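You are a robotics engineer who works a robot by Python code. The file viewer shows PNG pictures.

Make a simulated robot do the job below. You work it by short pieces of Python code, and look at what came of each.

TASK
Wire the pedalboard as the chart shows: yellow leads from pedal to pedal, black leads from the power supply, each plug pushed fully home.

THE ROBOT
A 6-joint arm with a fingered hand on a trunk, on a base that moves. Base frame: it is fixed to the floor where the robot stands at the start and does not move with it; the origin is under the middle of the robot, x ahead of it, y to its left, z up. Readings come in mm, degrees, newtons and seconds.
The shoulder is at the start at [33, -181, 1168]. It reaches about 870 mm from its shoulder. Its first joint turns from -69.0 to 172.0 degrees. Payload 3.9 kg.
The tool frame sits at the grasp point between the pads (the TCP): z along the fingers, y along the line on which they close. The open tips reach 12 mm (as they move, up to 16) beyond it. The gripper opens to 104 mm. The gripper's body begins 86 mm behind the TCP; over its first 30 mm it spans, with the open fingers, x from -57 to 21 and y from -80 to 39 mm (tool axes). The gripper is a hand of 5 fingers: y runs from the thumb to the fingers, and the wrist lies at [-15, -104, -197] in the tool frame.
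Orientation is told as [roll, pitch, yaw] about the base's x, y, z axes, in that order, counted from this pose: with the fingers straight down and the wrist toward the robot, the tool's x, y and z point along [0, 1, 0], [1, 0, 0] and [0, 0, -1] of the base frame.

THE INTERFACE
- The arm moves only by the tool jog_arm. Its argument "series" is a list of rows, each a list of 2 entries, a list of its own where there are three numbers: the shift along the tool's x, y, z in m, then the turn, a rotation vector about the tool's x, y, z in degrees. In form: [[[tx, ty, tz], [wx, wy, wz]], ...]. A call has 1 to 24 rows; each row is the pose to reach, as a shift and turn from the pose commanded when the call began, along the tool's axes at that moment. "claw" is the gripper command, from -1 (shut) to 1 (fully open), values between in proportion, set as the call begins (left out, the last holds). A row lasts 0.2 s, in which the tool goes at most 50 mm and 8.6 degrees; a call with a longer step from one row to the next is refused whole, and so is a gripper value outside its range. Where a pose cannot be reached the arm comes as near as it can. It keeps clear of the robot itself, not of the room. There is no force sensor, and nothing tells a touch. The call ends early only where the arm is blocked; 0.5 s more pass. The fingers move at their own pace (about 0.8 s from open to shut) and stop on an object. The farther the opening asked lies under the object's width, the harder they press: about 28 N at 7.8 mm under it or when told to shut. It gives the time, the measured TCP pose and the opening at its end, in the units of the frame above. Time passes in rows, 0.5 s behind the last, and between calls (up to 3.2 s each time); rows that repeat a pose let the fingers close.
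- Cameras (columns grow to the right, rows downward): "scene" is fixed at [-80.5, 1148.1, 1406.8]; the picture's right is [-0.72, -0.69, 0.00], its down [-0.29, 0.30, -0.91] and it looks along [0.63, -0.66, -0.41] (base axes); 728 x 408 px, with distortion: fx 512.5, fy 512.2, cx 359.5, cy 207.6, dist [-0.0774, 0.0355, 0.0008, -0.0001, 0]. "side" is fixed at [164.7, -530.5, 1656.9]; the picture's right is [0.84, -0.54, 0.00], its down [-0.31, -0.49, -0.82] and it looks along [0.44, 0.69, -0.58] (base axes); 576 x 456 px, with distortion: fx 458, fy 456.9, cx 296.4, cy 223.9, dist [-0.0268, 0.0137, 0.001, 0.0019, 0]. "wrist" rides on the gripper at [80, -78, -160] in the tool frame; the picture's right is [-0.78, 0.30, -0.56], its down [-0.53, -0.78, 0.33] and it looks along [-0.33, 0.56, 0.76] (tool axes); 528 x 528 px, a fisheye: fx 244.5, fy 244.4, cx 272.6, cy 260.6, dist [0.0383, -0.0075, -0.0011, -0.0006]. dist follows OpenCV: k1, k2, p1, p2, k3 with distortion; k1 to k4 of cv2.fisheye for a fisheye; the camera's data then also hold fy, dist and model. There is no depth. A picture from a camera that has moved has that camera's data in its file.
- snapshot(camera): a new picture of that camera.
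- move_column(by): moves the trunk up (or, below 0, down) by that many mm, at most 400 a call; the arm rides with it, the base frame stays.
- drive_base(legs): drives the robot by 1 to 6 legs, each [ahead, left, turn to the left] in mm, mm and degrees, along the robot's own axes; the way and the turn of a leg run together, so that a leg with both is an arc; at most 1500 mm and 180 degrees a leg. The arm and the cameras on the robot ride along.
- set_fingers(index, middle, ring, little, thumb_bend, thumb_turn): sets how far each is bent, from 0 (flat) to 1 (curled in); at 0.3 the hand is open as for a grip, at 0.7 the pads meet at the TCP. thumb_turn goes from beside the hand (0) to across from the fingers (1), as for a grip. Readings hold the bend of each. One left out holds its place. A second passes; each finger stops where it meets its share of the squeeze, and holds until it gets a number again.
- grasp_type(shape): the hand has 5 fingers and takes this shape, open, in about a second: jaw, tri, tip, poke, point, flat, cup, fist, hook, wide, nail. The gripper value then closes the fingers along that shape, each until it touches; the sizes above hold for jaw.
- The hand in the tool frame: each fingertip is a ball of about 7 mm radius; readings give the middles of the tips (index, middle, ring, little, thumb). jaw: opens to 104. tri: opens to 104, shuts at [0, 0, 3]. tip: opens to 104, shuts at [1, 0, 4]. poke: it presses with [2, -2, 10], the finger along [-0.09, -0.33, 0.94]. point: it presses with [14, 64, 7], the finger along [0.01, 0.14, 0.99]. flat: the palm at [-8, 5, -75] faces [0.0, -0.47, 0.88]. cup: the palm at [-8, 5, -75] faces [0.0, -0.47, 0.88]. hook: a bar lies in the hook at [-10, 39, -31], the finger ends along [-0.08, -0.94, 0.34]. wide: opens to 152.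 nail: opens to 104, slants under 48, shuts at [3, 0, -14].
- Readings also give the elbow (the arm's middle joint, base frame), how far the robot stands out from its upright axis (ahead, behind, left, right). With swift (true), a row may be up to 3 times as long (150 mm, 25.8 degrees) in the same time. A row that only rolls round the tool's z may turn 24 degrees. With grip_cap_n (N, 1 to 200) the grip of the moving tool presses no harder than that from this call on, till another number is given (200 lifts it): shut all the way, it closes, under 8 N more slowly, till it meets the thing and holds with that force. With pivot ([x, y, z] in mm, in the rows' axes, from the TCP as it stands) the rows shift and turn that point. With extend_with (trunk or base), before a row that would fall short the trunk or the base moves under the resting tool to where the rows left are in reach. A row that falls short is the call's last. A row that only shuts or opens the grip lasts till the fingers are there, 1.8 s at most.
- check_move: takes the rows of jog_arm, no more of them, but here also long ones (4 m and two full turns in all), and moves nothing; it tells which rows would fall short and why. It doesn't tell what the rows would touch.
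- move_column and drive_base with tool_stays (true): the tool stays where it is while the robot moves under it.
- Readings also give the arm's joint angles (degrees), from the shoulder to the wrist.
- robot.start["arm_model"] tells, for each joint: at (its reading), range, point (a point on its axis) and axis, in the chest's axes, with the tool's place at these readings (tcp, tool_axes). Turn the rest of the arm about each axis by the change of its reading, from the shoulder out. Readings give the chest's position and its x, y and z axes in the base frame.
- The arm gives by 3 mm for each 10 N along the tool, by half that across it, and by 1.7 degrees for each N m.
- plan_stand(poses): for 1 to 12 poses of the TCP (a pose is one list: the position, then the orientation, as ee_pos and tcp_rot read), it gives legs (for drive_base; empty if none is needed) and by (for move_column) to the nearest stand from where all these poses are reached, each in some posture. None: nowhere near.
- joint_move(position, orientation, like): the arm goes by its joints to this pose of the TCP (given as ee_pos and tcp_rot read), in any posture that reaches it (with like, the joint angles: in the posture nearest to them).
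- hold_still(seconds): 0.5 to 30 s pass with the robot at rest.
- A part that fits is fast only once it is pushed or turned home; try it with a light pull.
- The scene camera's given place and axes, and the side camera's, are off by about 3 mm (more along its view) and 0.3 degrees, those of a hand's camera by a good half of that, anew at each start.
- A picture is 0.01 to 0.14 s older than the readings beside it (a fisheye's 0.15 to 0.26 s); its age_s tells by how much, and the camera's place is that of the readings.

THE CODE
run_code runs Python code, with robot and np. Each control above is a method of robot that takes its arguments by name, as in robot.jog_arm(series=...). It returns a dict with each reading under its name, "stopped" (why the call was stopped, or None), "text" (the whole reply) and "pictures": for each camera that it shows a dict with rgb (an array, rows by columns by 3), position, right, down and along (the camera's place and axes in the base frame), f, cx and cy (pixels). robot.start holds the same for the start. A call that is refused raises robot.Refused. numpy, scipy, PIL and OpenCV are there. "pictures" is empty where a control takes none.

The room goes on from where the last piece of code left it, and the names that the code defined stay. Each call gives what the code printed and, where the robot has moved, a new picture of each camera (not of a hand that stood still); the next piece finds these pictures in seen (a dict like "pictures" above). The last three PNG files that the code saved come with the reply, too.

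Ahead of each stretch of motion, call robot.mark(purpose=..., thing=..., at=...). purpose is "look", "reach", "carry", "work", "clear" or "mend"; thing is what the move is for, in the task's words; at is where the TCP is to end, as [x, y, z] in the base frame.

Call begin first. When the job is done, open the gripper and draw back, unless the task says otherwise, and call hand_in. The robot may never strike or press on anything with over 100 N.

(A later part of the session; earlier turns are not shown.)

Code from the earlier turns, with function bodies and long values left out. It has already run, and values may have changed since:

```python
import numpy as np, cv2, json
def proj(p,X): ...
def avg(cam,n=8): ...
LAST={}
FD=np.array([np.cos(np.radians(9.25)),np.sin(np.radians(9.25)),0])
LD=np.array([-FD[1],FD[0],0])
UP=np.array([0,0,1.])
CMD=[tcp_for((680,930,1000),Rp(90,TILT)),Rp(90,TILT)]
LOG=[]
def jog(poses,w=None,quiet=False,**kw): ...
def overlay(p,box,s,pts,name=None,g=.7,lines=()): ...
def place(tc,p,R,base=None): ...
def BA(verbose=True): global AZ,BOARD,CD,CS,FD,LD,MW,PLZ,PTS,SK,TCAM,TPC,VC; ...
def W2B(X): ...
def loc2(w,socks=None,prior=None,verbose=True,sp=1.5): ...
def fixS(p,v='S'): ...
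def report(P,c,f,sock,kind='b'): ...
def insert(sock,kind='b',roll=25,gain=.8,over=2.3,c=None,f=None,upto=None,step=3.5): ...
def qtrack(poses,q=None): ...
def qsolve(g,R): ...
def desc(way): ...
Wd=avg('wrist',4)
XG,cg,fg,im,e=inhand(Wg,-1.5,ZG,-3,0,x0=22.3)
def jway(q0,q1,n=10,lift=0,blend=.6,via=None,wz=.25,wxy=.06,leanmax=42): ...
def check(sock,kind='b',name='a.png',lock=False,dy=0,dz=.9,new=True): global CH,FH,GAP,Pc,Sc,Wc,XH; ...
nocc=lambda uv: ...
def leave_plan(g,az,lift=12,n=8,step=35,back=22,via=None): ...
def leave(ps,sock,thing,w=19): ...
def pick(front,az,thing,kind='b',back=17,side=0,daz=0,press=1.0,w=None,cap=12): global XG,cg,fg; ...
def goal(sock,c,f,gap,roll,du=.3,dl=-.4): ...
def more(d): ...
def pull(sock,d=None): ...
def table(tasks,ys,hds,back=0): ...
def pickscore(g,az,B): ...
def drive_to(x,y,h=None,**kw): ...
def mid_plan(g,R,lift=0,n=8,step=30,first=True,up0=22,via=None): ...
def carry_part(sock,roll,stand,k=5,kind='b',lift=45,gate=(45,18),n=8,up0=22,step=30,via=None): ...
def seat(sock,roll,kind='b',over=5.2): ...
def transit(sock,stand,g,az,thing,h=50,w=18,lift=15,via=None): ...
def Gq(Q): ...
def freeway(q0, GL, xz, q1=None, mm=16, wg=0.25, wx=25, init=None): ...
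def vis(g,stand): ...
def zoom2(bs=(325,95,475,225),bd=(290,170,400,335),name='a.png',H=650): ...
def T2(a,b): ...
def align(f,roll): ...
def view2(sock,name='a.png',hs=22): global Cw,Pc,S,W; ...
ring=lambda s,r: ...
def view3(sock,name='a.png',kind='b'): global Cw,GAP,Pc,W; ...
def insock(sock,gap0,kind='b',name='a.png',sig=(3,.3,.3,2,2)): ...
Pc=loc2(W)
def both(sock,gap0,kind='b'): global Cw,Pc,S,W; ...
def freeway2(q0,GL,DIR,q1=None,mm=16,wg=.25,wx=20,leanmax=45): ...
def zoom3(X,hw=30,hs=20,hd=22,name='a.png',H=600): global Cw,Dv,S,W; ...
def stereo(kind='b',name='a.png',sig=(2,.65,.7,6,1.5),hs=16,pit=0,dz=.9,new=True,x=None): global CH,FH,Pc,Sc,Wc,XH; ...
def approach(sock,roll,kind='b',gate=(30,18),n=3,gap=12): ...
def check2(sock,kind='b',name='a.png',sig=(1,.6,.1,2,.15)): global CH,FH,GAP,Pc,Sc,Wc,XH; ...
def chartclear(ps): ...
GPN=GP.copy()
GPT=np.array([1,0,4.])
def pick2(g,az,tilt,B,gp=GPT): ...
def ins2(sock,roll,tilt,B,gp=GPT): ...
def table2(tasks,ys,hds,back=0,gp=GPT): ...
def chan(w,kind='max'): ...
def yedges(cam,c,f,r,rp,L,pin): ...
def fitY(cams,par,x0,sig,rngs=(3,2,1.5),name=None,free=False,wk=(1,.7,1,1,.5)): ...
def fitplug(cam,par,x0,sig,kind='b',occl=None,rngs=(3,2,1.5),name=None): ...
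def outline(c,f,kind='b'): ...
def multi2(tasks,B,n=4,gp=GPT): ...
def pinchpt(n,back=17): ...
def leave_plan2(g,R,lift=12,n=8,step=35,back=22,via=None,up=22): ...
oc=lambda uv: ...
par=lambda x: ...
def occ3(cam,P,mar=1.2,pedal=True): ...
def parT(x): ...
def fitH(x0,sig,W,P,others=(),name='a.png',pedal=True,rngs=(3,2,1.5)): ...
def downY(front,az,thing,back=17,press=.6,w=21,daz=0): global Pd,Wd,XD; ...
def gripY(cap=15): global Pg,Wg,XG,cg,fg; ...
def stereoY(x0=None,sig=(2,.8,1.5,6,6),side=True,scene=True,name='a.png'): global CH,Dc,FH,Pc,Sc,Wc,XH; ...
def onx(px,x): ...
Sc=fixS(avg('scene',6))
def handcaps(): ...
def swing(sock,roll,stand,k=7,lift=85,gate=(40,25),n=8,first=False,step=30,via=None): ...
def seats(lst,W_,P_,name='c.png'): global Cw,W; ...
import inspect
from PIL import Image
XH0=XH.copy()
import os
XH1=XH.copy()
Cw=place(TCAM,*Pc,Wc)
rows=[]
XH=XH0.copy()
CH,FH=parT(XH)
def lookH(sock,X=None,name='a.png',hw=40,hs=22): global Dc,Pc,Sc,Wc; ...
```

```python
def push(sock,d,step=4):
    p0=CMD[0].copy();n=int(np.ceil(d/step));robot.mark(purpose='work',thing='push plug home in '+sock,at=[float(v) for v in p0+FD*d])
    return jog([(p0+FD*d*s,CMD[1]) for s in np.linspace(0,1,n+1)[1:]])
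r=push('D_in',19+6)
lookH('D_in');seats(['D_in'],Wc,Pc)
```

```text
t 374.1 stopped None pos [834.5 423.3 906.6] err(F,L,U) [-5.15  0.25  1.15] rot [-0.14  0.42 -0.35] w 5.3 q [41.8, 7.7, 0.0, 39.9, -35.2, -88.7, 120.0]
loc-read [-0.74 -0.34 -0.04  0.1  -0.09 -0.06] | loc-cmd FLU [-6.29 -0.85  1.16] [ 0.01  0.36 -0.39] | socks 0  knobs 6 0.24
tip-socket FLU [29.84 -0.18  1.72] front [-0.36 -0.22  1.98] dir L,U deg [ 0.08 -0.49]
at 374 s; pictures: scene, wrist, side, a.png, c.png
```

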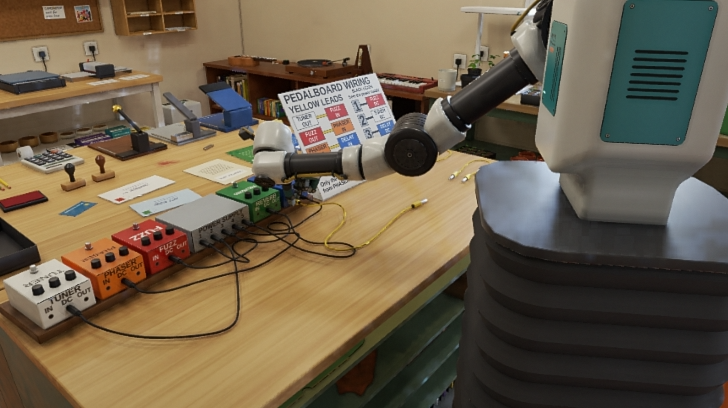

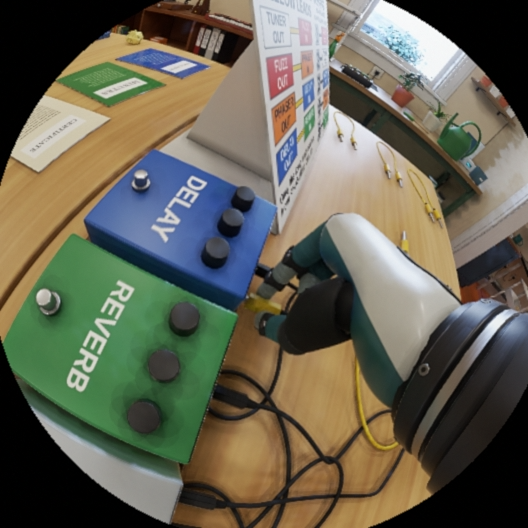

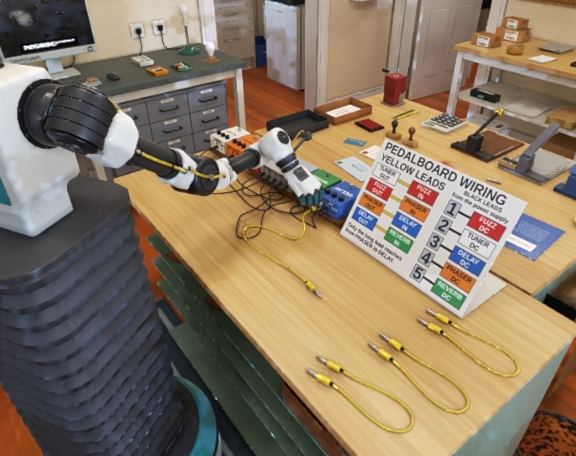

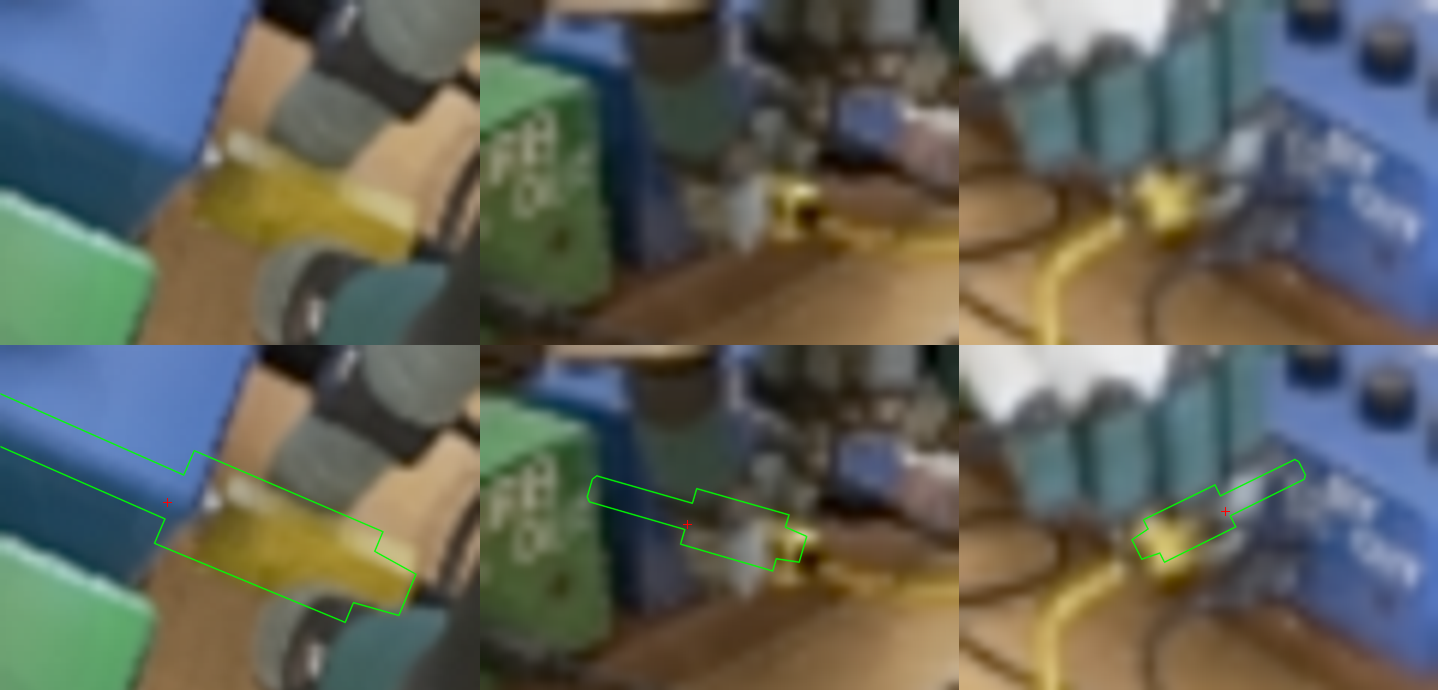

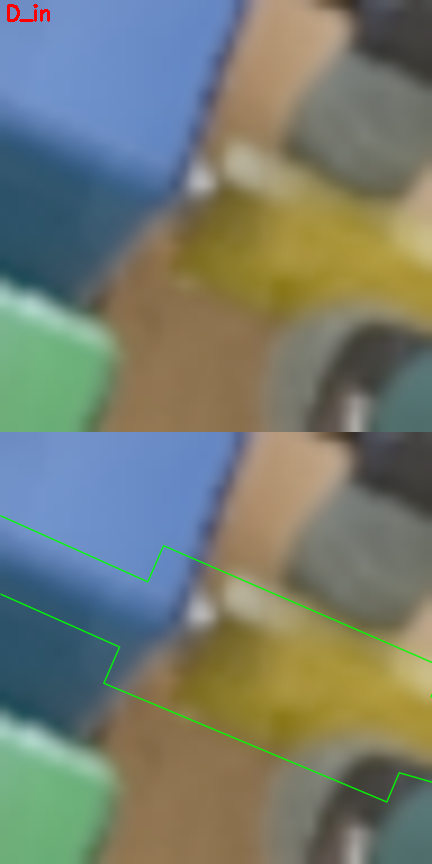

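```python
def inY(sock,gap0,name='b.png',sig=(3,.25,.25,2,2),oth=False):
    Cw=place(TCAM,*Pc,Wc)
    def par(x):
        f=FD+np.radians(x[3])*LD+np.radians(x[4])*UP;f=f/np.linalg.norm(f);return SK[sock]+x[1]*LD+x[2]*UP-x[0]*f,f
    cams=[(Cw,occ3(Cw,Pc),1)]+([(Sc,occ3(Sc,Pc),1)] if oth else [])
    x,c,f,im,e=fitY(cams,par,[gap0,0,0,0,0],sig,name=name);ct=Pc[1].T@(c-Pc[0]);ft=Pc[1].T@f
    d=(ct-GPT)@ft;off=ct-GPT-d*ft
    print('gap,dl,du,aL,aU',x[:5],round(e,2),'| pinch d',d.round(1),'axis-pinch (L,U)',np.array([(Pc[1]@off)@LD,(Pc[1]@off)[2]]));return x,c,f
x,c,f=inY('D_in',5.7)
print(LAST['fingertips']);print([ (l[0],l[5]) for l in LOG[-4:]])
for n,t in zip('imrlt',LAST['fingertips']): print(n,W2B(Pc[0]+Pc[1]@np.array(t))-W2B(SK['D_in']))
```

```text
gap,dl,du,aL,aU [ 5.91 -0.23  0.08  0.8  -0.54] 0.22 | pinch d 13.4 axis-pinch (L,U) [ 1.22 -1.04]
[[2.6, 10.2, 4.7], [-8.1, -2.9, -59.1], [-24.8, -3.3, -64.9], [-37.2, -6.1, -69.7], [-4.9, -12.4, 1.6]]
[(366.6, 6.4), (370.6, 6.4), (372.2, 6.4), (374.1, 5.3)]
i [-17.99 -11.99   1.42]
m [-41.78   4.74  60.67]
r [-59.31   5.94  62.65]
l [-72.34   9.35  64.48]
t [-25.07  10.95   1.79]
at 374 s; pictures: b.png
```

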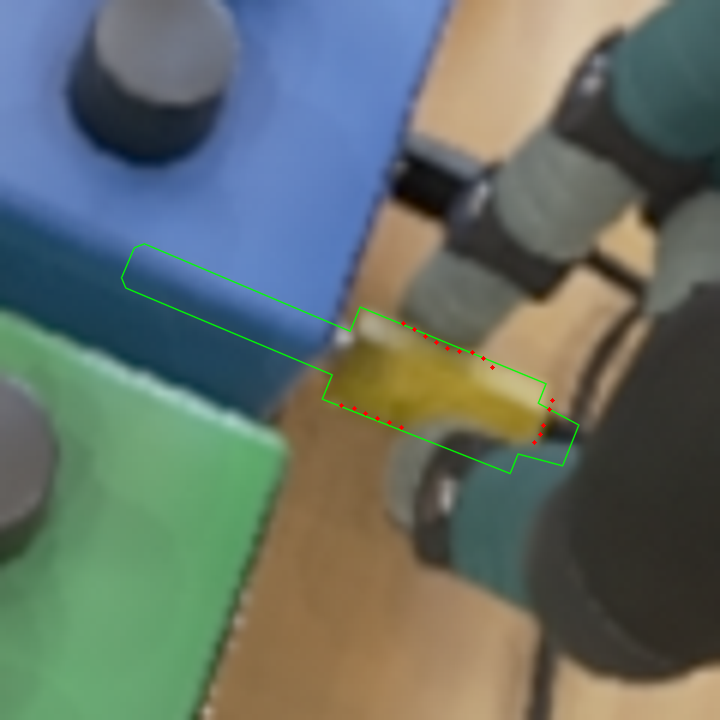

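```python
def rect(W_,P_,c,f,a0=-40,a1=36,hw=12,s=16):
    cam=place(TCAM,*P_,W_);cw=P_[0]+P_[1]@c;fw=P_[1]@f;n=np.cross(fw,cw-cam['position']);n/=np.linalg.norm(n)
    A=np.arange(a0,a1,1/s);Bn=np.arange(-hw,hw,1/s);X=cw+A[None,:,None]*fw+Bn[:,None,None]*n
    uv=proj(cam,X.reshape(-1,3)).reshape(X.shape[0],X.shape[1],2).astype(np.float32)
    im=cv2.remap(W_['f32'],uv[...,0],uv[...,1],cv2.INTER_CUBIC);im=np.clip(im,0,255).astype(np.uint8).copy()
    for a in range(-40,36,5): cv2.line(im,(int((a-a0)*s),0),(int((a-a0)*s),10 if a%10 else 22),(255,0,0),1)
    return im
print(XG,XD)
ims=[rect(Wg,Pg,*parT(XG)),rect(Wd,Pd,*parT(XD))]
Image.fromarray(np.vstack(ims)).save('a.png')
print(sorted(os.listdir('pics'))[-12:])
```

```text
[18.58 -1.49 -0.04 -4.17 10.  ] [18.32 -0.04 -0.05 -0.53 10.  ]
['996_wrist.json', '996_wrist.png', '997_scene.json', '997_scene.png', '997_side.json', '997_side.png', '997_wrist.json', '997_wrist.png', '998_scene.json', '998_scene.png', '999_scene.json', '999_scene.png']
at 374 s; pictures: a.png
```

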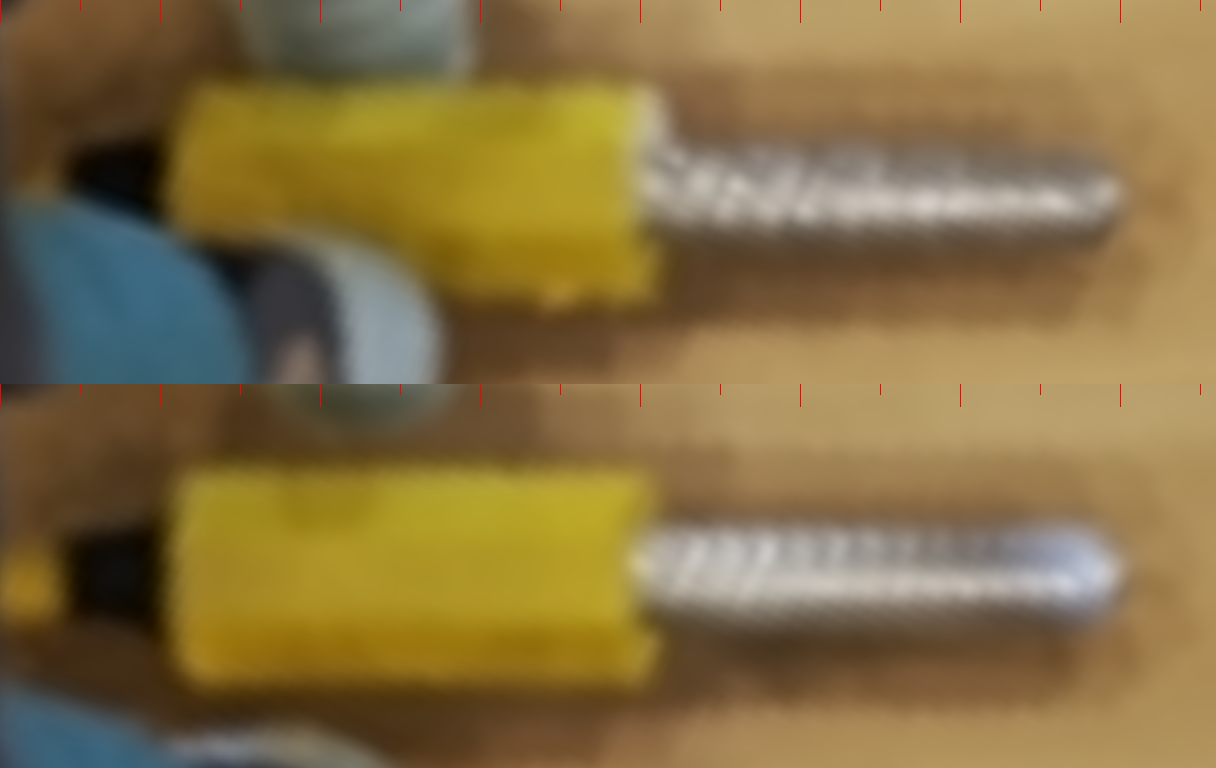

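```python
p0=CMD[0].copy();robot.mark(purpose='work',thing='push plug home in D_in',at=[float(v) for v in p0+4*FD-UP])
r=jog([(p0-UP*.5,CMD[1]),(p0-UP,CMD[1]),(p0-UP+2*FD,CMD[1]),(p0-UP+4*FD,CMD[1])],w=0,grip_cap_n=28)
lookH('D_in');x,c,f=inY('D_in',3)
for n,t in zip('it',np.array(LAST['fingertips'])[[0,4]]): print(n,t,W2B(Pc[0]+Pc[1]@np.array(t))-W2B(SK['D_in']))
```

```text
t 375.3 stopped None pos [837.1 422.5 907.5] err(F,L,U) [-6.72 -0.95  3.05] rot [-0.03  0.33 -0.55] w 3.7 q [42.9, 7.8, 0.0, 37.7, -35.3, -87.8, 120.6]
loc-read [ 0.37  0.25 -0.46 -0.   -0.02 -0.03] | loc-cmd FLU [-6.56 -0.75  2.47] [ 0.02  0.31 -0.53] | socks 0  knobs 6 0.23
tip-socket FLU [33.57 -0.21  2.08] front [ 3.38 -0.18  2.31] dir L,U deg [-0.05 -0.44]
gap,dl,du,aL,aU [ 5.   -0.24  0.08  0.55 -0.34] 0.35 | pinch d 10.6 axis-pinch (L,U) [ 1.25 -1.43]
i [1.3 9.3 4.3] [-15.6  -10.94   1.8 ]
t [ -7.6 -10.4   2. ] [-23.94   9.12   1.2 ]
at 375 s; pictures: scene, wrist, side, a.png, b.png
```

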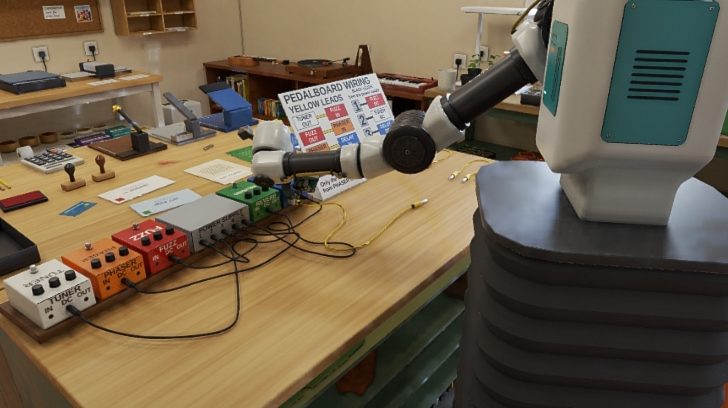

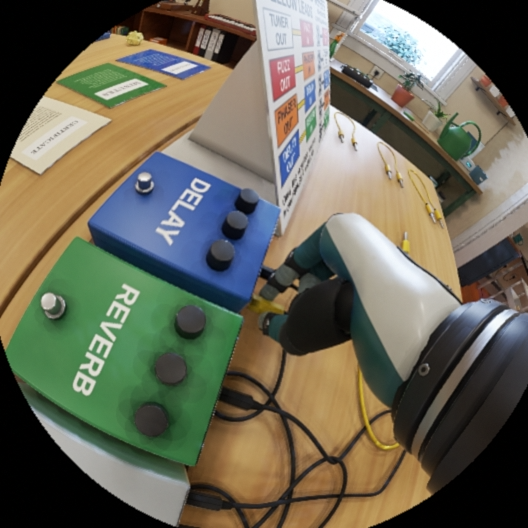

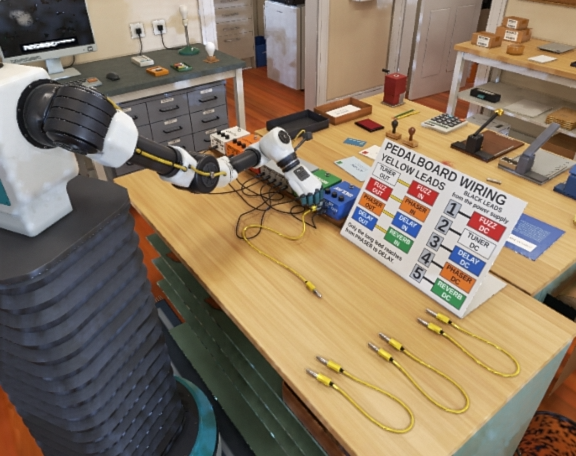

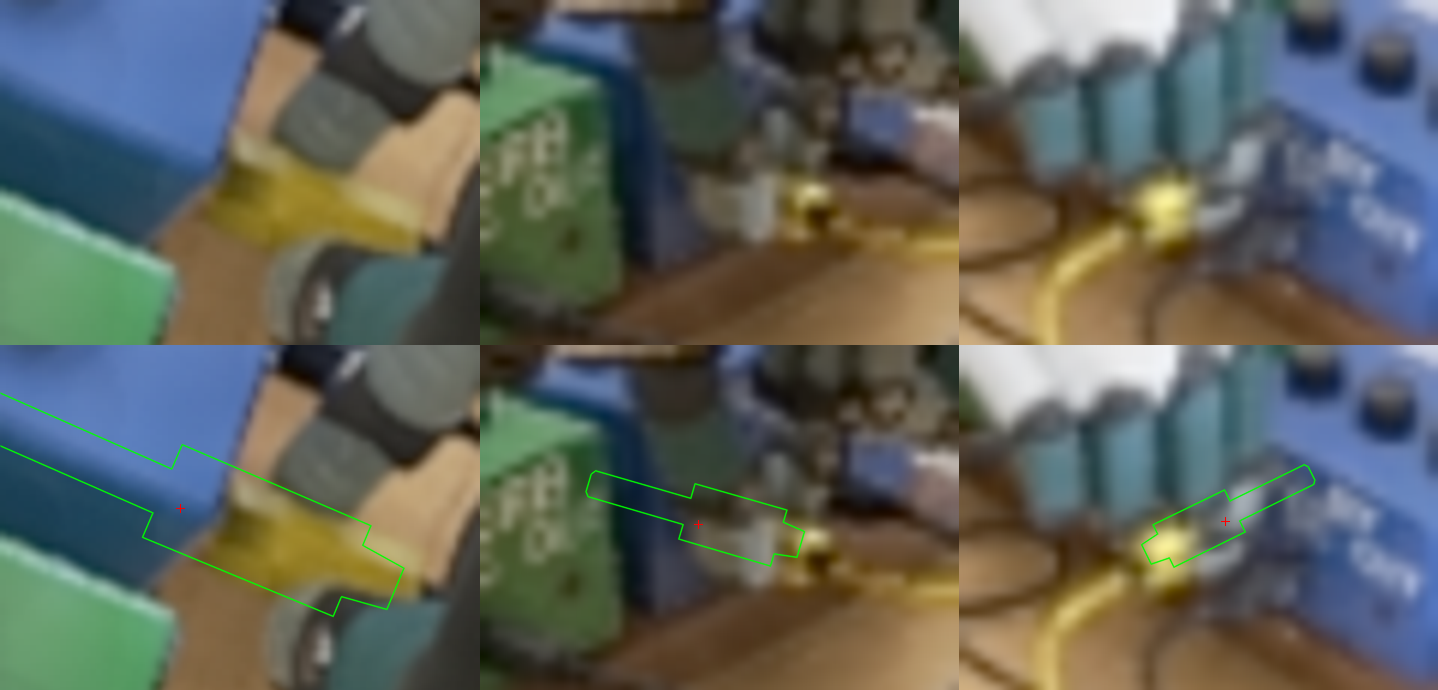

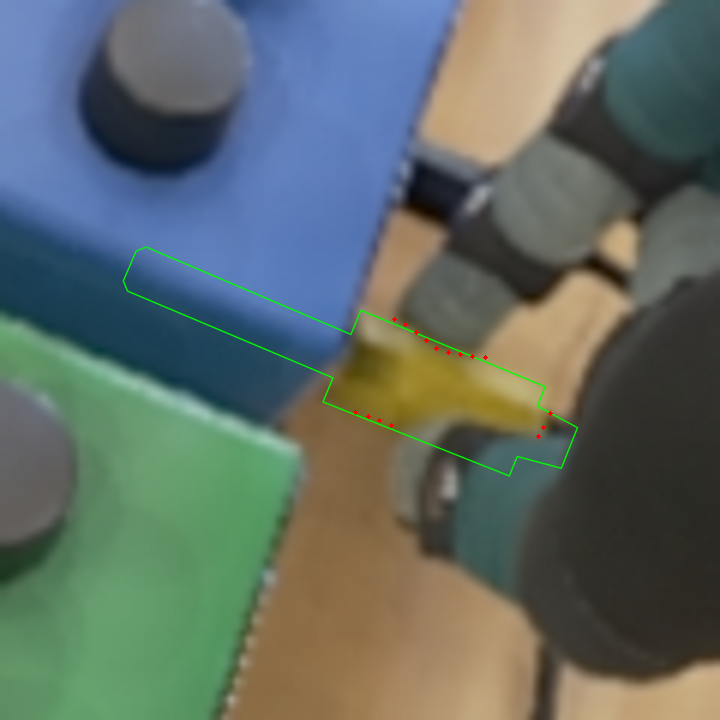

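```python
for t,pc,Rc,pn,Rn,w in LOG:
    g=pn+Rn@(GPN if t<340 else GPT);s=min(SK,key=lambda n:np.linalg.norm(SK[n]-20*FD-g));rel=W2B(g)-W2B(SK[s])
    if np.linalg.norm(rel)<42:
        e=pn-pc;et=Rn.T@e;Fw=Rn@(et/np.array([.15,.15,.3]))
        print(t,s,'pinch',rel.round(1),'err',np.array([e@FD,e@LD,e[2]]).round(1),'N',np.array([Fw@FD,Fw@LD,Fw[2]]).round(0),'w',w)
```

```text
41.3 T_dc pinch [-38.9  -0.7  -0.1] err [ 0.1  0.6 -1. ] N [ 1.  2. -3.] w 5.5
42.9 T_dc pinch [-22.3  -1.3  -0.8] err [-1.4 -0.5 -2. ] N [-9. -5. -9.] w 5.1
44.2 T_dc pinch [-14.9  -0.5  -0. ] err [-2.3  0.  -1.6] N [-15.  -2.  -6.] w 5.1
44.7 T_dc pinch [-16.4  -0.3   1.5] err [ 0.   0.2 -0.1] N [ 0.  1. -0.] w 5.1
58.0 S2 pinch [-39.9   1.6  -1.6] err [-0.1  0.7 -1.3] N [-0.  3. -4.] w 6.8
59.2 S2 pinch [-30.7  -0.9   1.3] err [-1.9 -0.3 -0.4] N [-12.  -2.  -2.] w 6.8
60.9 S2 pinch [-13.8   0.5   0.1] err [-1.8  0.5 -0.8] N [-12.   2.  -2.] w 6.8
61.5 S2 pinch [-13.    0.2   1.1] err [-3.5  0.1  0.2] N [-23.   1.   1.] w 6.8
62.3 S2 pinch [-16.   -0.    1.3] err [-0.5 -0.1  0.4] N [-3. -0.  2.] w 6.8
84.7 F_dc pinch [-41.7  -1.   -1.5] err [ 0.2 -0.8 -0.6] N [ 1. -6. -3.] w 7.0
86.6 F_dc pinch [-17.6  -0.5  -1.2] err [-2.9 -1.6 -1.4] N [-19. -12.  -6.] w 7.0
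87.3 F_dc pinch [-18.3   0.1  -0.6] err [ 1.7 -1.  -0.8] N [11. -7. -3.] w 6.8
107.6 S1 pinch [-40.6   0.7  -1.5] err [-0.2  0.4 -0.8] N [-1.  3. -3.] w 7.4
109.5 S1 pinch [-17.4   0.4  -0.8] err [-3.1 -0.4 -1.3] N [-21.  -1.  -4.] w 7.5
110.5 S1 pinch [-15.    0.9   0.4] err [-2.9  0.1 -0.1] N [-19.   1.  -1.] w 7.6
111.1 S1 pinch [-15.5   0.1  -0.5] err [ 3.1 -0.7 -1. ] N [21. -4. -3.] w 7.1
138.8 S3 pinch [-40.9  -1.7  -0.5] err [-0.5 -1.1 -1.3] N [-3. -9. -6.] w 6.1
140.6 S3 pinch [-15.9  -2.1   0.9] err [-1.6 -0.5 -0.9] N [-10.  -4.  -4.] w 5.4
141.3 S3 pinch [-15.4  -2.1   1.1] err [-2.9 -0.4 -0.7] N [-20.  -4.  -3.] w 5.3
142.2 S3 pinch [-16.4  -2.    1.4] err [ 1.6 -0.4 -0.4] N [11. -3. -2.] w 5.3
165.6 D_dc pinch [-40.8   0.9  -0.9] err [-0.4  1.1 -1.1] N [-3.  5. -3.] w 6.4
167.3 D_dc pinch [-14.9  -0.    1.4] err [-3.2  1.   0.2] N [-21.   6.   2.] w 5.7
168.0 D_dc pinch [-14.8  -0.5   0.1] err [-5.1  0.4 -1.1] N [-34.   1.  -4.] w 5.7
168.7 D_dc pinch [-16.3   0.2   1.4] err [0.1 1.2 0.1] N [1. 7. 2.] w 6.0
200.9 S4 pinch [-14.8  -1.8  -1.2] err [-3.  -0.  -0.8] N [-20.  -1.  -3.] w 5.8
205.0 S4 pinch [-16.5  -0.5   0.7] err [-0.1  1.2  1.1] N [-1.  9.  6.] w 5.8
208.1 S4 pinch [-32.   -1.2   0.1] err [-1.7  2.1 -0.3] N [-11.  14.  -3.] w 5.8
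209.5 S4 pinch [-21.5  -2.1   1.5] err [-3.5  0.6  0. ] N [-19.   6.  -5.] w 5.8
210.6 S4 pinch [-10.1  -1.9   0.9] err [-4.1  0.9 -0.6] N [-23.   8.  -9.] w 6.0
211.7 S4 pinch [-21.6  -1.4   2. ] err [-0.6  1.3  0.5] N [-3.  9.  2.] w 16.9
214.7 S4 pinch [-17.7  -0.2  -1.4] err [-7.3  1.9 -1.5] N [-42.  16. -17.] w 6.5
216.1 S4 pinch [-14.9  -0.3   0.9] err [-4.4  1.5 -2.2] N [-28.  11. -17.] w 5.7
216.8 S4 pinch [-14.2  -1.9   1.6] err [-6.8 -0.2 -2.4] N [-39.   2. -22.] w 5.9
217.7 S4 pinch [-14.6   0.5   2.8] err [0.3 2.2 0.3] N [ 1. 14.  3.] w 5.2
266.6 R_dc pinch [-38.5  -1.4   2. ] err [-1.3  0.1  1.1] N [-9.  2.  5.] w 6.6
268.5 R_dc pinch [-14.7  -0.3  -0.4] err [-3.1  0.  -0.6] N [-21.  -1.  -2.] w 6.1
269.2 R_dc pinch [-15.4  -0.6  -1.3] err [-6.9 -0.3 -2. ] N [-45.  -5.  -7.] w 6.0
270.0 R_dc pinch [-17.6   0.    1.2] err [-0.4  0.3  0.5] N [-3.  2.  2.] w 6.1
270.9 R_dc pinch [-19.7   0.2   1. ] err [-0.9  0.4  0.3] N [-6.  3.  2.] w 6.4
298.4 S5 pinch [-40.5  -1.2  -1.9] err [-1.6  0.5 -1.3] N [-11.   1.  -5.] w 6.2
300.2 S5 pinch [-14.8  -1.5  -1.3] err [-3.3  0.2 -0.7] N [-22.   0.  -3.] w 6.2
301.1 S5 pinch [-14.8  -1.2  -1.4] err [-5.8 -0.5 -1.2] N [-39.  -5.  -6.] w 6.2
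302.4 S5 pinch [-16.9   0.4   1.1] err [-0.2  1.   1.3] N [-1.  8.  6.] w 6.3
333.9 P_dc pinch [-40.6  -1.4   0.3] err [-1.  -0.4  0.1] N [-6. -2. -0.] w 5.7
336.1 P_dc pinch [-14.8  -0.7  -0.1] err [-3.2  0.2 -0.5] N [-21.   0.  -2.] w 5.6
336.8 P_dc pinch [-14.3  -1.2   0.4] err [-4.5 -1.  -0. ] N [-30.  -6.  -2.] w 5.6
338.1 P_dc pinch [-17.4  -0.6   2.7] err [-0.1 -0.4  2.3] N [-1.  0.  8.] w 5.8
372.2 D_in pinch [-38.   -1.1   0.7] err [ 0.  -0.3  0.5] N [ 0. -2.  2.] w 6.4
374.1 D_in pinch [-18.2  -0.6   1.3] err [-5.2  0.3  1.1] N [-33.   1.   0.] w 5.3
375.3 D_in pinch [-15.7  -1.8   2.2] err [-6.7 -1.   3. ] N [-42.  -7.   6.] w 3.7
at 375 s; pictures: none, as the robot has not moved
```

```python
p0=CMD[0].copy();robot.mark(purpose='mend',thing='square the grip on the plug in D_in',at=[float(v) for v in p0-16*FD])
r=jog([(p0-4*FD+.6*UP,CMD[1]),(p0-8.5*FD+1*UP,CMD[1])])
print(np.array(LAST['fingertips'])[[0,4]].tolist())
p1=CMD[0].copy()
r=jog([(p1,CMD[1]),(p1-3*FD,CMD[1]),(p1-7*FD,CMD[1])],w=17)
lookH('D_in');x,c,f=inY('D_in',5)
def tips(sock):
    for n,t in zip('it',np.array(LAST['fingertips'])[[0,4]]): print(n,t,W2B(Pc[0]+Pc[1]@np.array(t))-W2B(SK[sock]))
tips('D_in')
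```

```text
t 376.1 stopped None pos [835.7 422.8 907.9] err(F,L,U) [ 0.45 -0.43  2.45] rot [ 0.03 -0.16 -0.33] w 3.7 q [41.1, 7.7, 0.0, 41.4, -35.4, -88.9, 119.9]
[[2.1, 9.4, 4.4], [-5.2, -11.9, 1.7]]
t 377.8 stopped None pos [828.4 421.2 905.7] err(F,L,U) [-0.01 -0.84  0.25] rot [ 0.01  0.04 -0.03] w 18.2 q [38.9, 7.5, 0.0, 45.1, -35.3, -90.2, 119.1]
loc-read [-0.37 -0.2  -0.15  0.05 -0.23 -0.08] | loc-cmd FLU [ 0.74 -1.01 -0.23] [ 0.03 -0.23 -0.17] | socks 0  knobs 6 0.25
tip-socket FLU [25.39 -0.15  0.84] front [-4.81 -0.31  0.8 ] dir L,U deg [0.3  0.08]
gap,dl,du,aL,aU [ 3.39 -0.13  0.05  0.61  0.24] 0.14 | pinch d 20.3 axis-pinch (L,U) [1.51 0.03]
i [ 1.1 15.   4.3] [-24.11 -16.88   0.34]
t [  0.6 -17.1   3.1] [-23.69  15.24  -0.07]
at 378 s; pictures: scene, wrist, side, a.png, b.png
```

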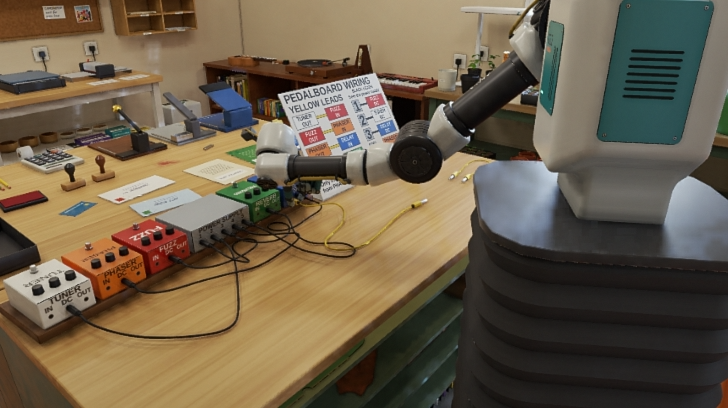

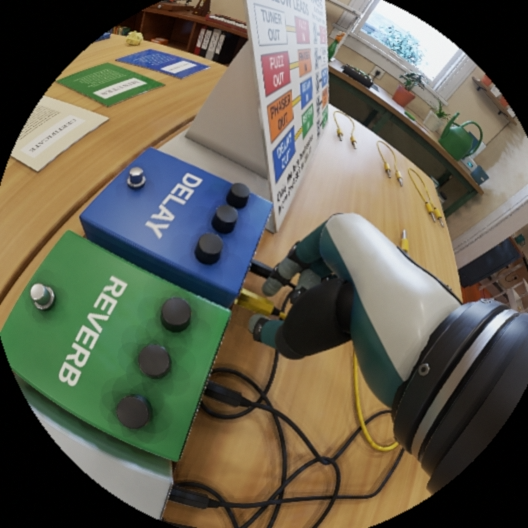

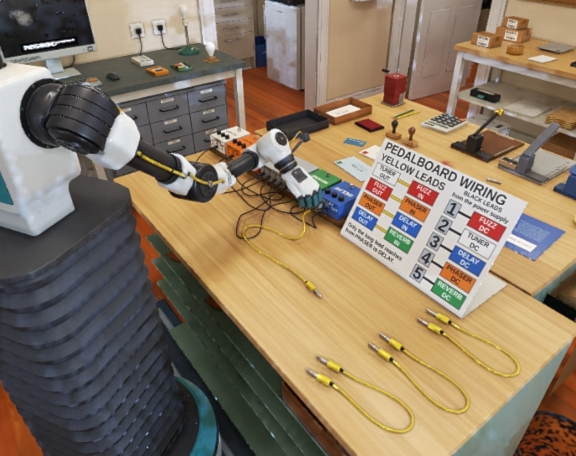

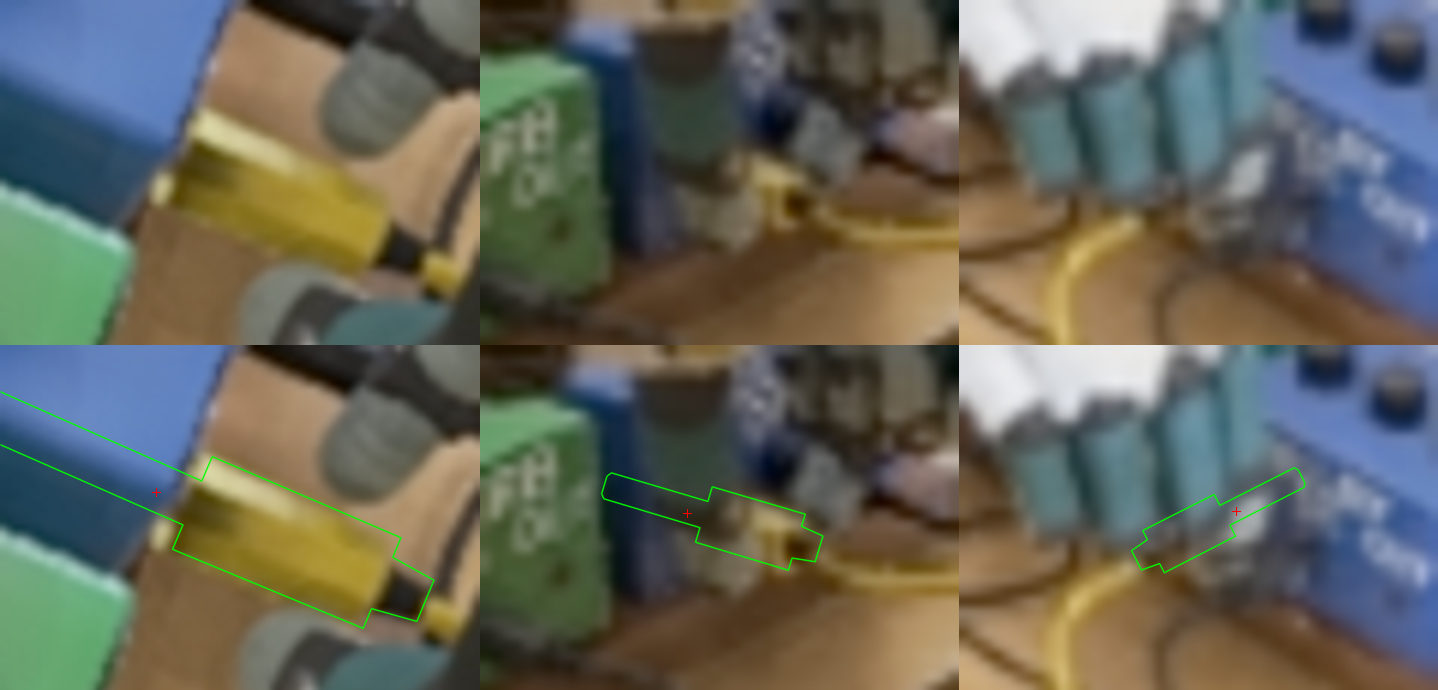

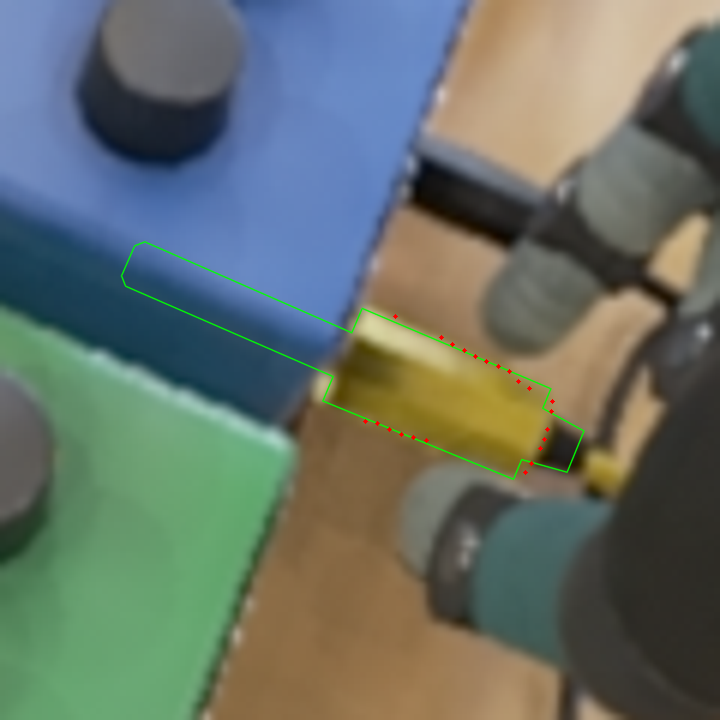

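```python
p0=CMD[0].copy()+1.0*LD;R=CMD[1];robot.mark(purpose='work',thing='push plug home in D_in',at=[float(v) for v in p0+9*FD])
r=jog([(p0,R)]*3+[(p0+4.5*FD+.5*LD-.3*UP,R),(p0+9*FD+1.5*LD-.6*UP,R)],w=0,grip_cap_n=24)
lookH('D_in');x,c,f=inY('D_in',1);tips('D_in');seats(['D_in'],Wc,Pc)
```

```text
t 379.3 stopped None pos [832.8 424.4 905. ] err(F,L,U) [-4.15 -0.89  0.15] rot [-0.22  0.21 -0.24] w 7.8 q [41.4, 7.4, 0.0, 40.4, -35.6, -88.9, 120.1]
loc-read [-1.1  -0.7  -0.28 -0.02 -0.1  -0.03] | loc-cmd FLU [-4.73 -1.22  0.94] [-0.19  0.17 -0.34] | socks 0  knobs 6 0.26
tip-socket FLU [28.91  1.99  1.03] front [-1.29  1.91  1.21] dir L,U deg [ 0.14 -0.34]
gap,dl,du,aL,aU [ 1.37 -0.15  0.07  0.45 -0.04] 0.19 | pinch d 18.8 axis-pinch (L,U) [-0.7 -0.4]
i [ 0.9 12.2  4. ] [-20.79 -11.78   1.05]
t [ -0.5 -10.1   2.5] [-21.61  10.6    1.12]
at 379 s; pictures: scene, wrist, side, a.png, b.png, c.png
```

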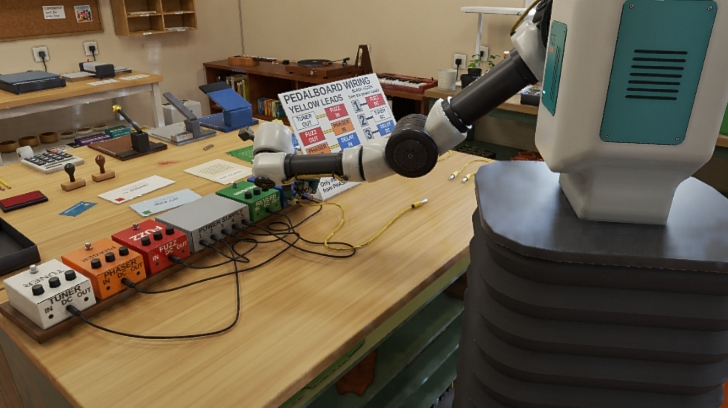

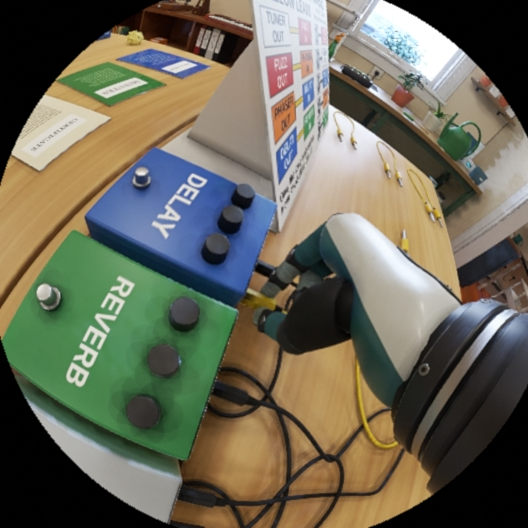

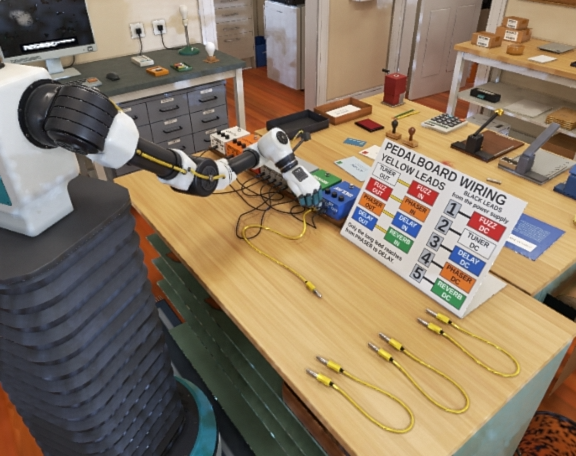

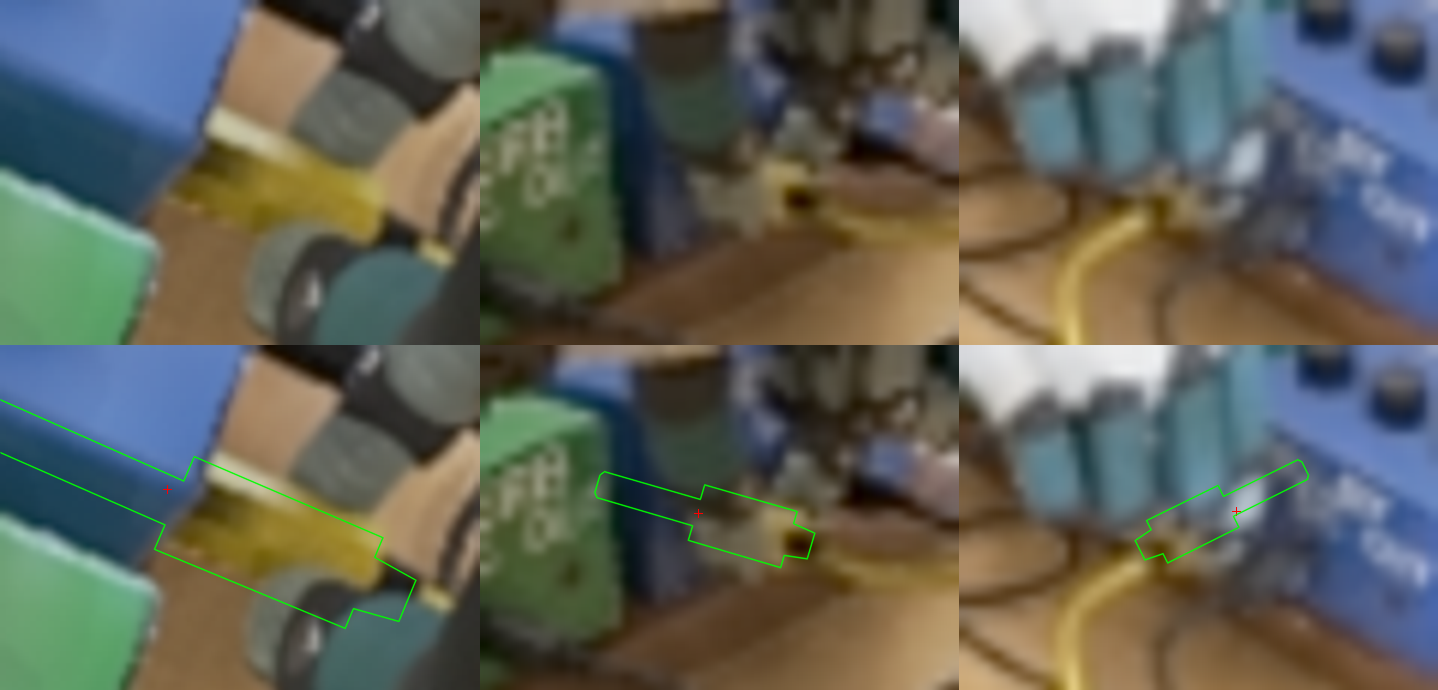

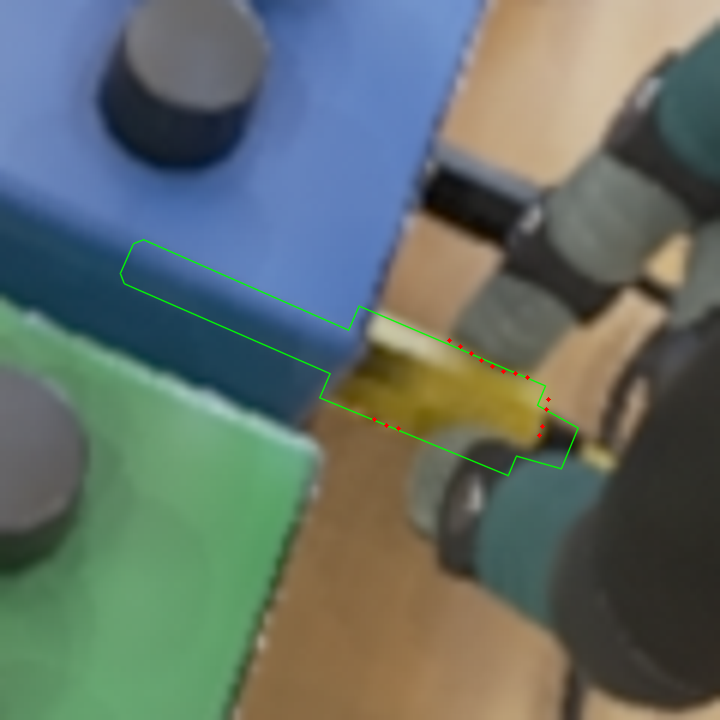

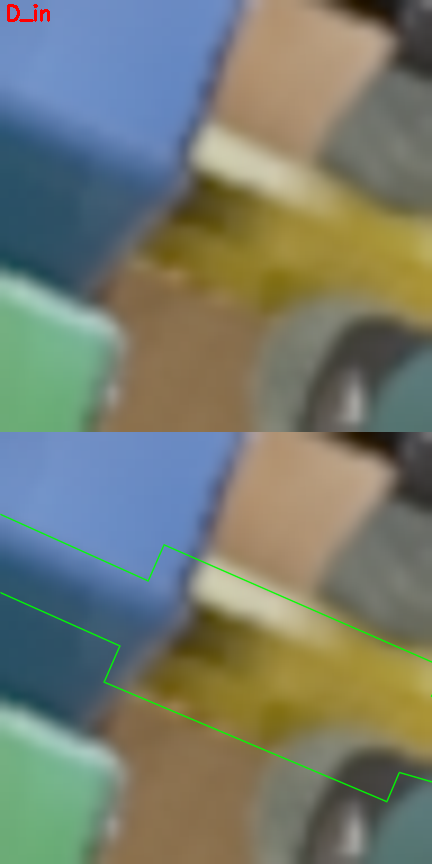

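```python
p0=CMD[0].copy();R=CMD[1]
r=jog([(p0+3*FD,R)])
lookH('D_in');x,c,f=inY('D_in',1);tips('D_in')
```

```text
t 380.0 stopped None pos [833.4 425.1 906.3] err(F,L,U) [-6.45 -0.29  1.45] rot [-0.25  0.51 -0.26] w 7.8 q [42.2, 7.4, 0.0, 38.9, -35.6, -88.5, 120.4]
loc-read [ 0.34 -0.22  0.04  0.01 -0.04 -0.09] | loc-cmd FLU [-5.93 -1.11  0.79] [-0.16  0.51 -0.42] | socks 0  knobs 6 0.2
tip-socket FLU [30.69  2.02  0.58] front [0.5  1.99 0.94] dir L,U deg [ 0.05 -0.67]
gap,dl,du,aL,aU [ 0.22 -0.03  0.01  0.28  0.01] 0.24 | pinch d 18.2 axis-pinch (L,U) [-0.62 -0.31]
i [ 0.9 12.2  4. ] [-19.03 -11.67   0.87]
t [ -2.1 -10.5   1.9] [-21.49  11.19   1.2 ]
at 380 s; pictures: scene, wrist, side, a.png, b.png
```

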